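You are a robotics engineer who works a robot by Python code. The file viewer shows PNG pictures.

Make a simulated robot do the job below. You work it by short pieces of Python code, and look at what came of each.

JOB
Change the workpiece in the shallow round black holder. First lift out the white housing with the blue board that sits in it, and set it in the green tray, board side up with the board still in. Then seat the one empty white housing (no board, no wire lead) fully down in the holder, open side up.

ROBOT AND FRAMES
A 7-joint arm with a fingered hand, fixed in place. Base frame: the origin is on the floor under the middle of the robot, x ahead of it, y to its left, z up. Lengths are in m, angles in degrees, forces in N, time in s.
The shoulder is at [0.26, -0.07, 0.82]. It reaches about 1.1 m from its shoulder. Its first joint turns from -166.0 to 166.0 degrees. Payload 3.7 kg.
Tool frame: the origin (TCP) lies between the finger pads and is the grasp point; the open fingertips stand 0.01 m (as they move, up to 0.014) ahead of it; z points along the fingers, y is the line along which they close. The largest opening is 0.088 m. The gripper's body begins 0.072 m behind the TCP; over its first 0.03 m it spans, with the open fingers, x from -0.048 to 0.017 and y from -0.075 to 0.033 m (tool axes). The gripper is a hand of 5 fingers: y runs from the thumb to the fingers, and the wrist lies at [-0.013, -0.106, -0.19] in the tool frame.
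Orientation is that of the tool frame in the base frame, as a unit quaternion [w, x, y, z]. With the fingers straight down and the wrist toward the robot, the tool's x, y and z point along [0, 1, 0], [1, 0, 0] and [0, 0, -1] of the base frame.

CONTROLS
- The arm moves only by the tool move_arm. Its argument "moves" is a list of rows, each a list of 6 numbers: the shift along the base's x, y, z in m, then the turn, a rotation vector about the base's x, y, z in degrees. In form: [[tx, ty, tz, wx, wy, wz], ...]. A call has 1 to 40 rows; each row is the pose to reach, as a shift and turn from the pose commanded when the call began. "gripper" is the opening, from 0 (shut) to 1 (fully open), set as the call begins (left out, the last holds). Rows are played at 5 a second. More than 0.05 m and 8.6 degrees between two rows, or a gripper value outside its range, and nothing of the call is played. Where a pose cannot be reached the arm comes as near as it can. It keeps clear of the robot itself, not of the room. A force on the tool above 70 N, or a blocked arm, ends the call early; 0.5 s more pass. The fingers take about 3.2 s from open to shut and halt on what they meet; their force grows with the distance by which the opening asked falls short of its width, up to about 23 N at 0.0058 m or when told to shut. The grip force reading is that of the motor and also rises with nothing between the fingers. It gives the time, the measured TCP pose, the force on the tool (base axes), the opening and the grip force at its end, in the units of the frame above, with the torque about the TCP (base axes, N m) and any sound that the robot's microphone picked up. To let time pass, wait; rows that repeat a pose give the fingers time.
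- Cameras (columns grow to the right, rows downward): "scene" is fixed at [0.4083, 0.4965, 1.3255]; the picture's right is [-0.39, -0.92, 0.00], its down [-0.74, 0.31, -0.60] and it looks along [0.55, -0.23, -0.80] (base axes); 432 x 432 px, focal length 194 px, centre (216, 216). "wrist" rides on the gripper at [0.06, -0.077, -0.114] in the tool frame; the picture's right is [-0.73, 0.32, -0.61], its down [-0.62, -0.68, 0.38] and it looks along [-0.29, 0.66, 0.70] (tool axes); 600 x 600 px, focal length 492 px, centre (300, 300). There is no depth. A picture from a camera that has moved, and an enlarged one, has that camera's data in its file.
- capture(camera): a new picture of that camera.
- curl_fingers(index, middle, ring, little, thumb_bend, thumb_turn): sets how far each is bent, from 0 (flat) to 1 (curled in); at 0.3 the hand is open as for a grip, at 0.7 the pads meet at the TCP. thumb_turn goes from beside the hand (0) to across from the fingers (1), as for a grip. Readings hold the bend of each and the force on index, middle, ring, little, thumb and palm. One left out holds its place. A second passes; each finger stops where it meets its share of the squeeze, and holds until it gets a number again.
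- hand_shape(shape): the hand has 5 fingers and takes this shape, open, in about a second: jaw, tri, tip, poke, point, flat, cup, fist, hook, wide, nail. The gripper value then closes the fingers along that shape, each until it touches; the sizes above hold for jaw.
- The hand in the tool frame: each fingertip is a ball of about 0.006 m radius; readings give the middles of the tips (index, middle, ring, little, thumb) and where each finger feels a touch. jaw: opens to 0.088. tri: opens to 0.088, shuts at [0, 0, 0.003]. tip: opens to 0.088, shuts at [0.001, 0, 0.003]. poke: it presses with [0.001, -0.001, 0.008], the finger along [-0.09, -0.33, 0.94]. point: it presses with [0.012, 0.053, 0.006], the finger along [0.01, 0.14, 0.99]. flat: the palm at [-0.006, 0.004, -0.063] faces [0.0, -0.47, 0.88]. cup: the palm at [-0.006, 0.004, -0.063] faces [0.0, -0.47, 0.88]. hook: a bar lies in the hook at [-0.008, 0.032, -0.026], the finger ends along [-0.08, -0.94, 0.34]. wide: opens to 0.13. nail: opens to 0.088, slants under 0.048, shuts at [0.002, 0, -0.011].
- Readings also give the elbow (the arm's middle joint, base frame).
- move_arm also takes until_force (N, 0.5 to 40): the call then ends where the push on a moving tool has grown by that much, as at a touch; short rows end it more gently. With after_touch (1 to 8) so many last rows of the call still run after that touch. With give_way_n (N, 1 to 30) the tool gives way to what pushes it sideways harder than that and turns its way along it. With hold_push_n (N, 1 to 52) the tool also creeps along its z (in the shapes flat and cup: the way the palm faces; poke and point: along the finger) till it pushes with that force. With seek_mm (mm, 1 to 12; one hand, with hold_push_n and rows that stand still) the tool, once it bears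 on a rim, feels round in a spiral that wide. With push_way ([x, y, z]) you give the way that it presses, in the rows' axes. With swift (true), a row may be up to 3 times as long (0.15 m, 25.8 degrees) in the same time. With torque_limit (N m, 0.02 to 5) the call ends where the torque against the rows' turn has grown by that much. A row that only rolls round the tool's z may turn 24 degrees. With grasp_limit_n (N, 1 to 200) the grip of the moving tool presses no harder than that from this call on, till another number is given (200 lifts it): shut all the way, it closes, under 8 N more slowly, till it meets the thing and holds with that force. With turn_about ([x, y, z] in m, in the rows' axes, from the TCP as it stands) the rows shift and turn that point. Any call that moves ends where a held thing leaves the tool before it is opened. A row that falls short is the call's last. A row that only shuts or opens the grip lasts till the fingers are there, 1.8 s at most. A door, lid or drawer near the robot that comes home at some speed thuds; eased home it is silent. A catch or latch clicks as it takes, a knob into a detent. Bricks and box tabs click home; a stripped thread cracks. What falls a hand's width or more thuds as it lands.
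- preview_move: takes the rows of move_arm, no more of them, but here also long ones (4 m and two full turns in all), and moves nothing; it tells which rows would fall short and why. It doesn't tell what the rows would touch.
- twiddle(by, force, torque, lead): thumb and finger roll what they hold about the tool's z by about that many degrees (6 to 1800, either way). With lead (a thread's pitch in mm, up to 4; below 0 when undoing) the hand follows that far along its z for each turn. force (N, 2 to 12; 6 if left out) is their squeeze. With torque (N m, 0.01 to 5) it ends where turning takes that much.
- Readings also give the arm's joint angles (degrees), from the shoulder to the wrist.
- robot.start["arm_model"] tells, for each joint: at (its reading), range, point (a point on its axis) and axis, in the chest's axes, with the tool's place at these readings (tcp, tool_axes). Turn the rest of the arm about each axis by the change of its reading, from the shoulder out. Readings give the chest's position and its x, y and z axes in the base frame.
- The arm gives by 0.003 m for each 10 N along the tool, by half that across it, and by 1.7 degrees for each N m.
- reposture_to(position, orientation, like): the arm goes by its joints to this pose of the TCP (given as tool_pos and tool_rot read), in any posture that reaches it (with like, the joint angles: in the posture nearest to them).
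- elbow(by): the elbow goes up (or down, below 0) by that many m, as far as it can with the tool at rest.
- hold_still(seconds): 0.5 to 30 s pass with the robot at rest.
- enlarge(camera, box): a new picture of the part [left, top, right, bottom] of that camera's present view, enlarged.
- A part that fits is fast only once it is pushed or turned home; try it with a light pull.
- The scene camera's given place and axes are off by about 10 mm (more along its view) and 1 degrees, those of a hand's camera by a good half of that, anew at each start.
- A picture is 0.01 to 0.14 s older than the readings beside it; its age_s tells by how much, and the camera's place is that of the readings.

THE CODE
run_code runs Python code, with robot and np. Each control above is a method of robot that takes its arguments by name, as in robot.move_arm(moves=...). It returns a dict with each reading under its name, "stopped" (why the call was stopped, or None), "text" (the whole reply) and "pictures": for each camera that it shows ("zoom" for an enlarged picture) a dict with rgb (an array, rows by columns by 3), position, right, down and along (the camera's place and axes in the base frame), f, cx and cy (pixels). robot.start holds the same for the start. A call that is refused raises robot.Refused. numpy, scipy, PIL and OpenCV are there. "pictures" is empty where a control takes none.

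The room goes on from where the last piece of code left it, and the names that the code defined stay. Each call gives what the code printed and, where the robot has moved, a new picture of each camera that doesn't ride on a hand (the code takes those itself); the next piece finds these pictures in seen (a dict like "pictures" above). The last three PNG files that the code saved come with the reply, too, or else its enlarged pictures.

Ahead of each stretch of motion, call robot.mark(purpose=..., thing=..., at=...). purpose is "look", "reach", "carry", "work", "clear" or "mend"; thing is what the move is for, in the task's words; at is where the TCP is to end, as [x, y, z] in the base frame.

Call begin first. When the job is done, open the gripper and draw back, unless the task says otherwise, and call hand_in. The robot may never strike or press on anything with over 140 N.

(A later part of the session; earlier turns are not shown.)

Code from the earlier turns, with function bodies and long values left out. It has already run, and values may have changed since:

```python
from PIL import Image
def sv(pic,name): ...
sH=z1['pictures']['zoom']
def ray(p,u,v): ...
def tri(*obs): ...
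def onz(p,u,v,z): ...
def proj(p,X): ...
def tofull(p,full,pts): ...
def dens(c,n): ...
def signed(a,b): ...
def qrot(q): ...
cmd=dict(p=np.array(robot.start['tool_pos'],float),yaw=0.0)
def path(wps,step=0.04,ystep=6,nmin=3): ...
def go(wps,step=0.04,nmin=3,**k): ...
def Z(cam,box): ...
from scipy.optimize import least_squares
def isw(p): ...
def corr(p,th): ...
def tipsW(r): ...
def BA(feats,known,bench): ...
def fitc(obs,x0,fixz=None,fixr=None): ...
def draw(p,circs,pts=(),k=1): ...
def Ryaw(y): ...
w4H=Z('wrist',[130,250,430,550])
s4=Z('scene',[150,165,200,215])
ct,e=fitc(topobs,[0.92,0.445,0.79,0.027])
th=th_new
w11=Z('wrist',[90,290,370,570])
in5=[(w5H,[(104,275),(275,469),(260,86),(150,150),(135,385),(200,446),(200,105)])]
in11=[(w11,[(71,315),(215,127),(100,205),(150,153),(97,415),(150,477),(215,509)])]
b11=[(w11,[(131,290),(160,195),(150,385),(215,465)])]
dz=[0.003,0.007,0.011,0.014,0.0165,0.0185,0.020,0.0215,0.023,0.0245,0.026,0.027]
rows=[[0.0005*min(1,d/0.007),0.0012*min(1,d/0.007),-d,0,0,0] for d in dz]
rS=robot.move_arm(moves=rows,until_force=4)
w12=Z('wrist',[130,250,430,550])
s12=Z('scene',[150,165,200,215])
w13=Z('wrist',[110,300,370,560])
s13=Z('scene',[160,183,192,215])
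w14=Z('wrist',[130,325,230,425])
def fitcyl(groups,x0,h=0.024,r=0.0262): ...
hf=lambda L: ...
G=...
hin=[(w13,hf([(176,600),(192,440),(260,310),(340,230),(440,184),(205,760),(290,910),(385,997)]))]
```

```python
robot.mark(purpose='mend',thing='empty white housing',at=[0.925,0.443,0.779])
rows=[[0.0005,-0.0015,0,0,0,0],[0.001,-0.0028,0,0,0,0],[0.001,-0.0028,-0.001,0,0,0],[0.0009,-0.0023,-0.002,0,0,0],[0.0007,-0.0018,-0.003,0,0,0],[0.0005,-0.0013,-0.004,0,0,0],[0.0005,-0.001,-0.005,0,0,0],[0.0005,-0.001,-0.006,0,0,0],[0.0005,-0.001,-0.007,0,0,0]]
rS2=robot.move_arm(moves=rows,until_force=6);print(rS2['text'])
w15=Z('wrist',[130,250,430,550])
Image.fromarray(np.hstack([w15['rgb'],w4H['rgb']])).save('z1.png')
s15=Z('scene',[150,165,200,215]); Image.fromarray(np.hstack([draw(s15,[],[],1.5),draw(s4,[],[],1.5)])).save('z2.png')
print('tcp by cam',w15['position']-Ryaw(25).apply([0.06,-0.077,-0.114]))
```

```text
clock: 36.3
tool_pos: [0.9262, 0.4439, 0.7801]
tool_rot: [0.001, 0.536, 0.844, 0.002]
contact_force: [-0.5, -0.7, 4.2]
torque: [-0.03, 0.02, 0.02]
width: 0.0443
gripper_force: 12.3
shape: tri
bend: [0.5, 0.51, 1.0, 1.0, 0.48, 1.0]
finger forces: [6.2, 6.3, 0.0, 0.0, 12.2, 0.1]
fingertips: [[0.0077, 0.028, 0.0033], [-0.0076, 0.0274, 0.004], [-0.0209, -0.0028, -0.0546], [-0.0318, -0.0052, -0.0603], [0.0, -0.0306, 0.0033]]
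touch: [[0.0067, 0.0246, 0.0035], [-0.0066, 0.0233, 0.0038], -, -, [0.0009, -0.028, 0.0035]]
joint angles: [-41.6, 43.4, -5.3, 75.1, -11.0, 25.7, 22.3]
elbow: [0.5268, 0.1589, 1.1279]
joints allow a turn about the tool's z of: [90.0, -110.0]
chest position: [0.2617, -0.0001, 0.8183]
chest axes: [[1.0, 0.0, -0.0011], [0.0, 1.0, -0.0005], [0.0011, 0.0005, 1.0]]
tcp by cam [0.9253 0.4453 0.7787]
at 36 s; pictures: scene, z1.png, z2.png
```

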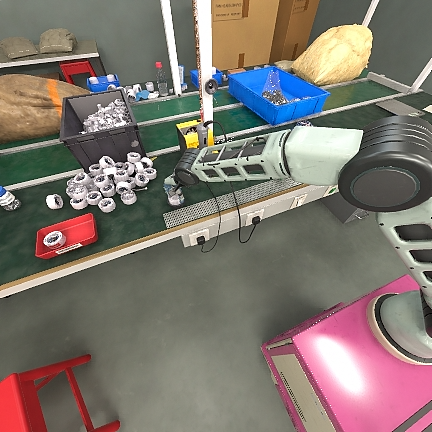

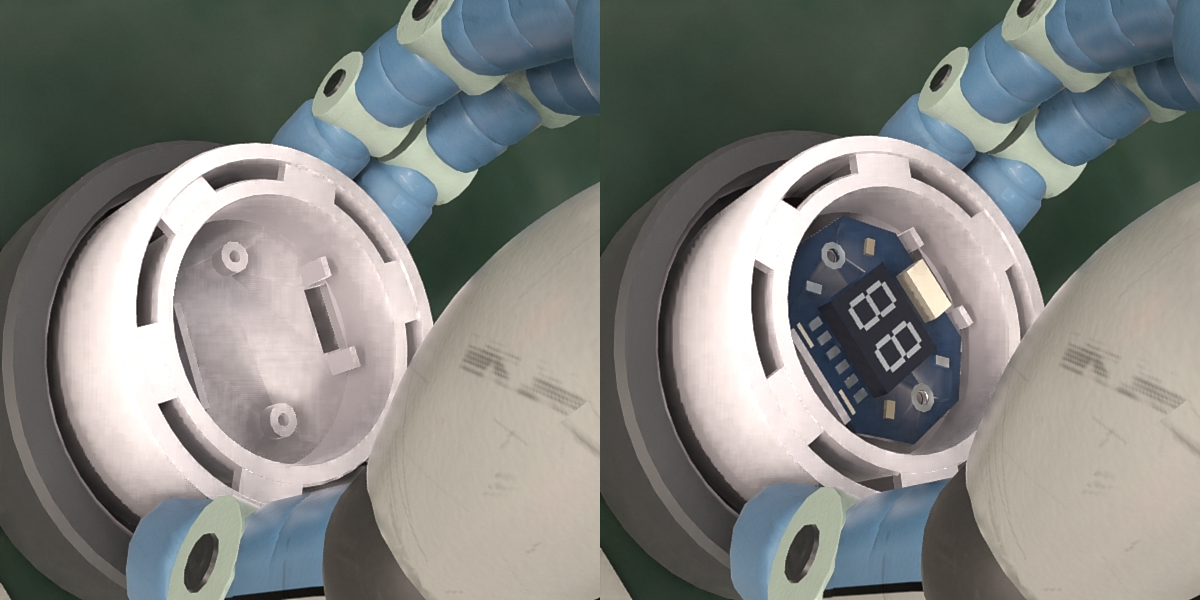

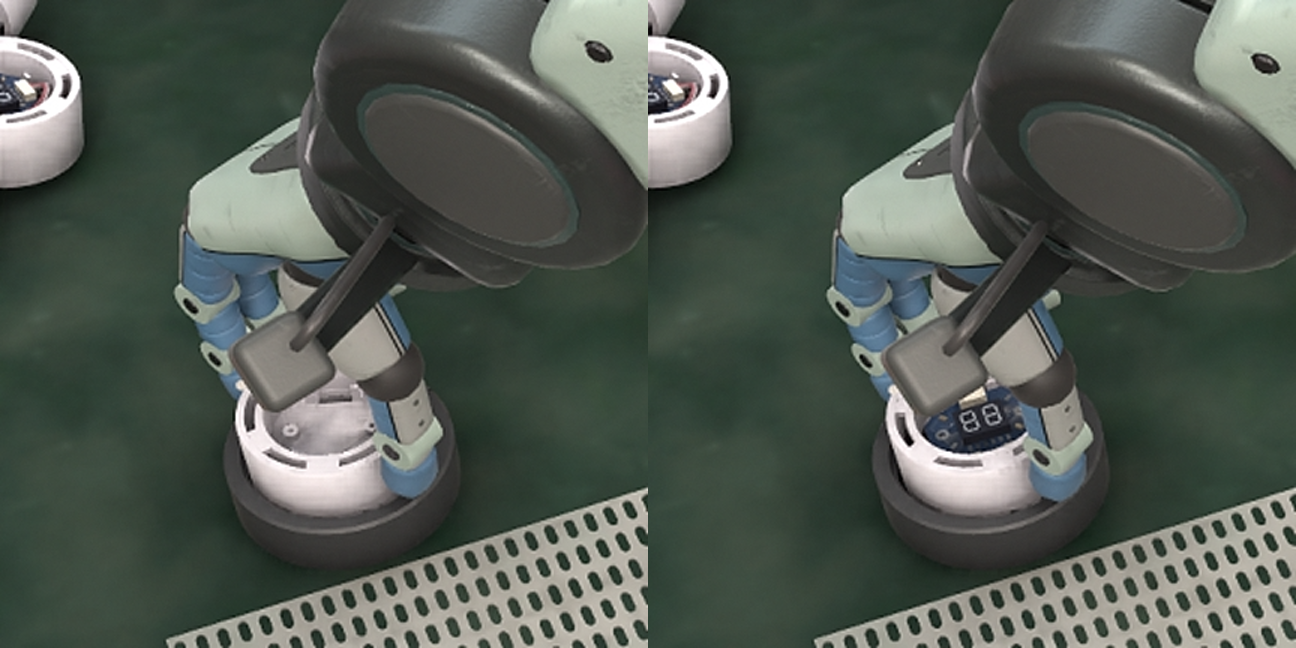

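```python
cmd['p']=np.array([0.926,0.444,0.778])
robot.mark(purpose='clear',thing='empty white housing',at=[0.85,0.43,0.92])
r=robot.move_arm(moves=[[0,0,0,0,0,0]],gripper=0.9);print(r['text'])
if max(r['finger forces'])<1:
    r=go([(0.925,0.444,0.815,25),(0.90,0.44,0.875,25),(0.85,0.43,0.92,25)],0.03,gripper=1.0)
Wf=robot.capture(camera='wrist')['pictures']['wrist']
f1=Z('scene',[156,180,196,220]); f2=Z('scene',[270,138,310,178]); f3=Z('scene',[170,90,340,260])
Image.fromarray(np.vstack([np.hstack([f1['rgb'],sH['rgb']]),np.hstack([f2['rgb'],f3['rgb']])])).save('z1.png')
u,v=proj(corr(Wf,th),[0.924,0.444,0.77]); u,v=int(u),int(v)
f4=Z('wrist',[max(0,u-90),v-90,max(0,u-90)+180,v+90]); Image.fromarray(np.hstack([f4['rgb'],draw(f4,[ct])])).save('z2.png')
```

```text
clock: 38.5
tool_pos: [0.9259, 0.4442, 0.78]
tool_rot: [0.001, 0.537, 0.843, 0.001]
contact_force: [0.2, -0.7, -0.9]
mean force: [0.05, 0.09, 0.25]
torque: [0.0, -0.02, 0.0]
width: 0.0805
gripper_force: 0.1
shape: tri
bend: [0.35, 0.34, 0.95, 0.97, 0.33, 0.98]
finger forces: [0.1, 0.1, 0.1, 0.0, 0.1, 0.1]
fingertips: [[0.0069, 0.0426, 0.0058], [-0.0082, 0.0455, 0.0036], [-0.0209, -0.0067, -0.0475], [-0.0308, -0.0071, -0.0516], [-0.0002, -0.0463, 0.0018]]
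joint angles: [-41.7, 43.4, -5.3, 75.1, -11.0, 25.8, 22.3]
elbow: [0.5211, 0.1597, 1.1284]
joints allow a turn about the tool's z of: [90.0, -100.0]
chest position: [0.2618, -0.0, 0.8182]
chest axes: [[1.0, 0.0, -0.0013], [0.0, 1.0, -0.0006], [0.0013, 0.0006, 1.0]]
clock: 40.8
tool_pos: [0.8511, 0.4294, 0.9202]
tool_rot: [0.001, 0.537, 0.843, 0.001]
contact_force: [-0.2, -1.4, -0.2]
torque: [-0.04, 0.0, 0.02]
width: 0.0869
gripper_force: 0.1
shape: tri
bend: [0.31, 0.3, 0.95, 0.96, 0.33, 0.97]
finger forces: [0.0, 0.1, 0.0, 0.0, 0.0, 0.0]
fingertips: [[0.007, 0.0472, 0.0035], [-0.0081, 0.0503, 0.0029], [-0.0217, -0.0062, -0.0464], [-0.0308, -0.0071, -0.0516], [-0.0005, -0.0505, 0.0013]]
joint angles: [-45.4, 29.0, -5.8, 80.4, -12.0, 35.4, 23.8]
elbow: [0.4486, 0.1117, 1.2089]
joints allow a turn about the tool's z of: [100.0, -130.0]
chest position: [0.2618, -0.0001, 0.8183]
chest axes: [[1.0, 0.0, -0.0011], [0.0, 1.0, -0.0005], [0.0011, 0.0005, 1.0]]
at 41 s; pictures: scene, z1.png, z2.png
```

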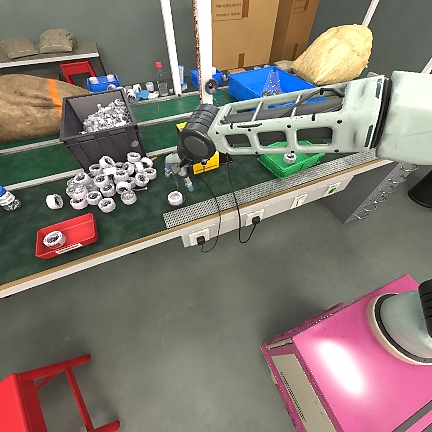

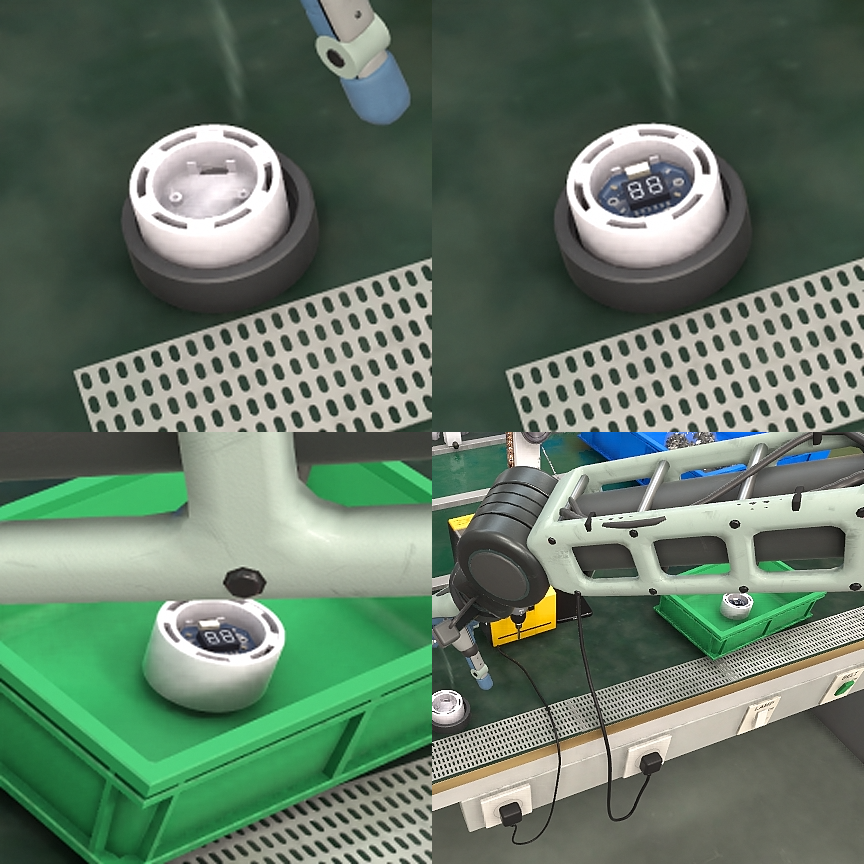

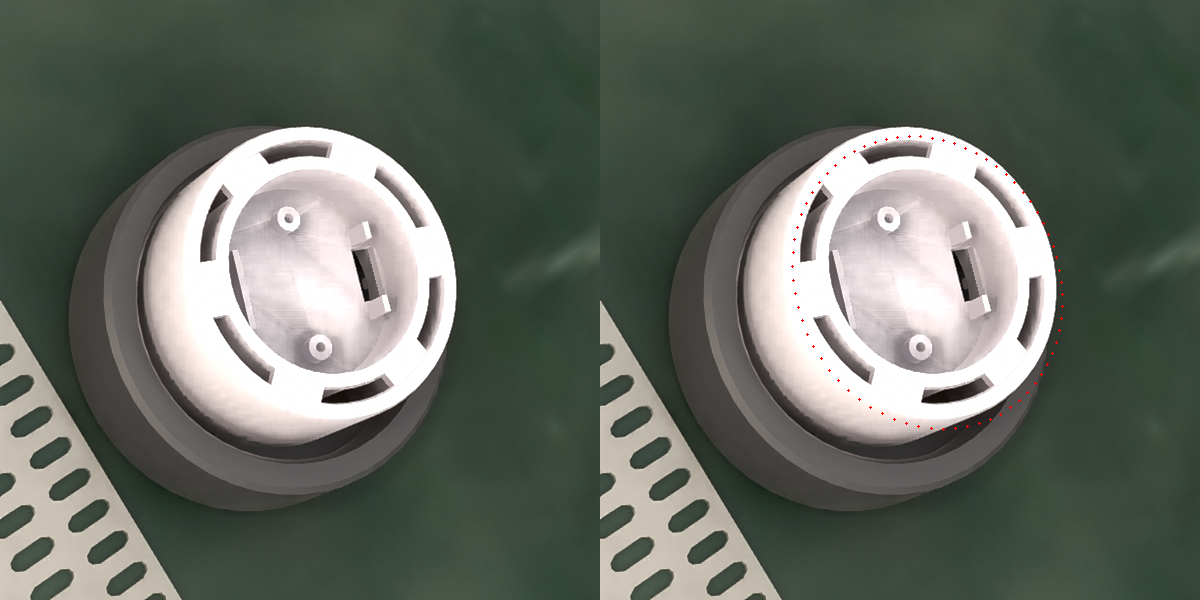

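Request:
hand_in()

```text
Handed in.
```

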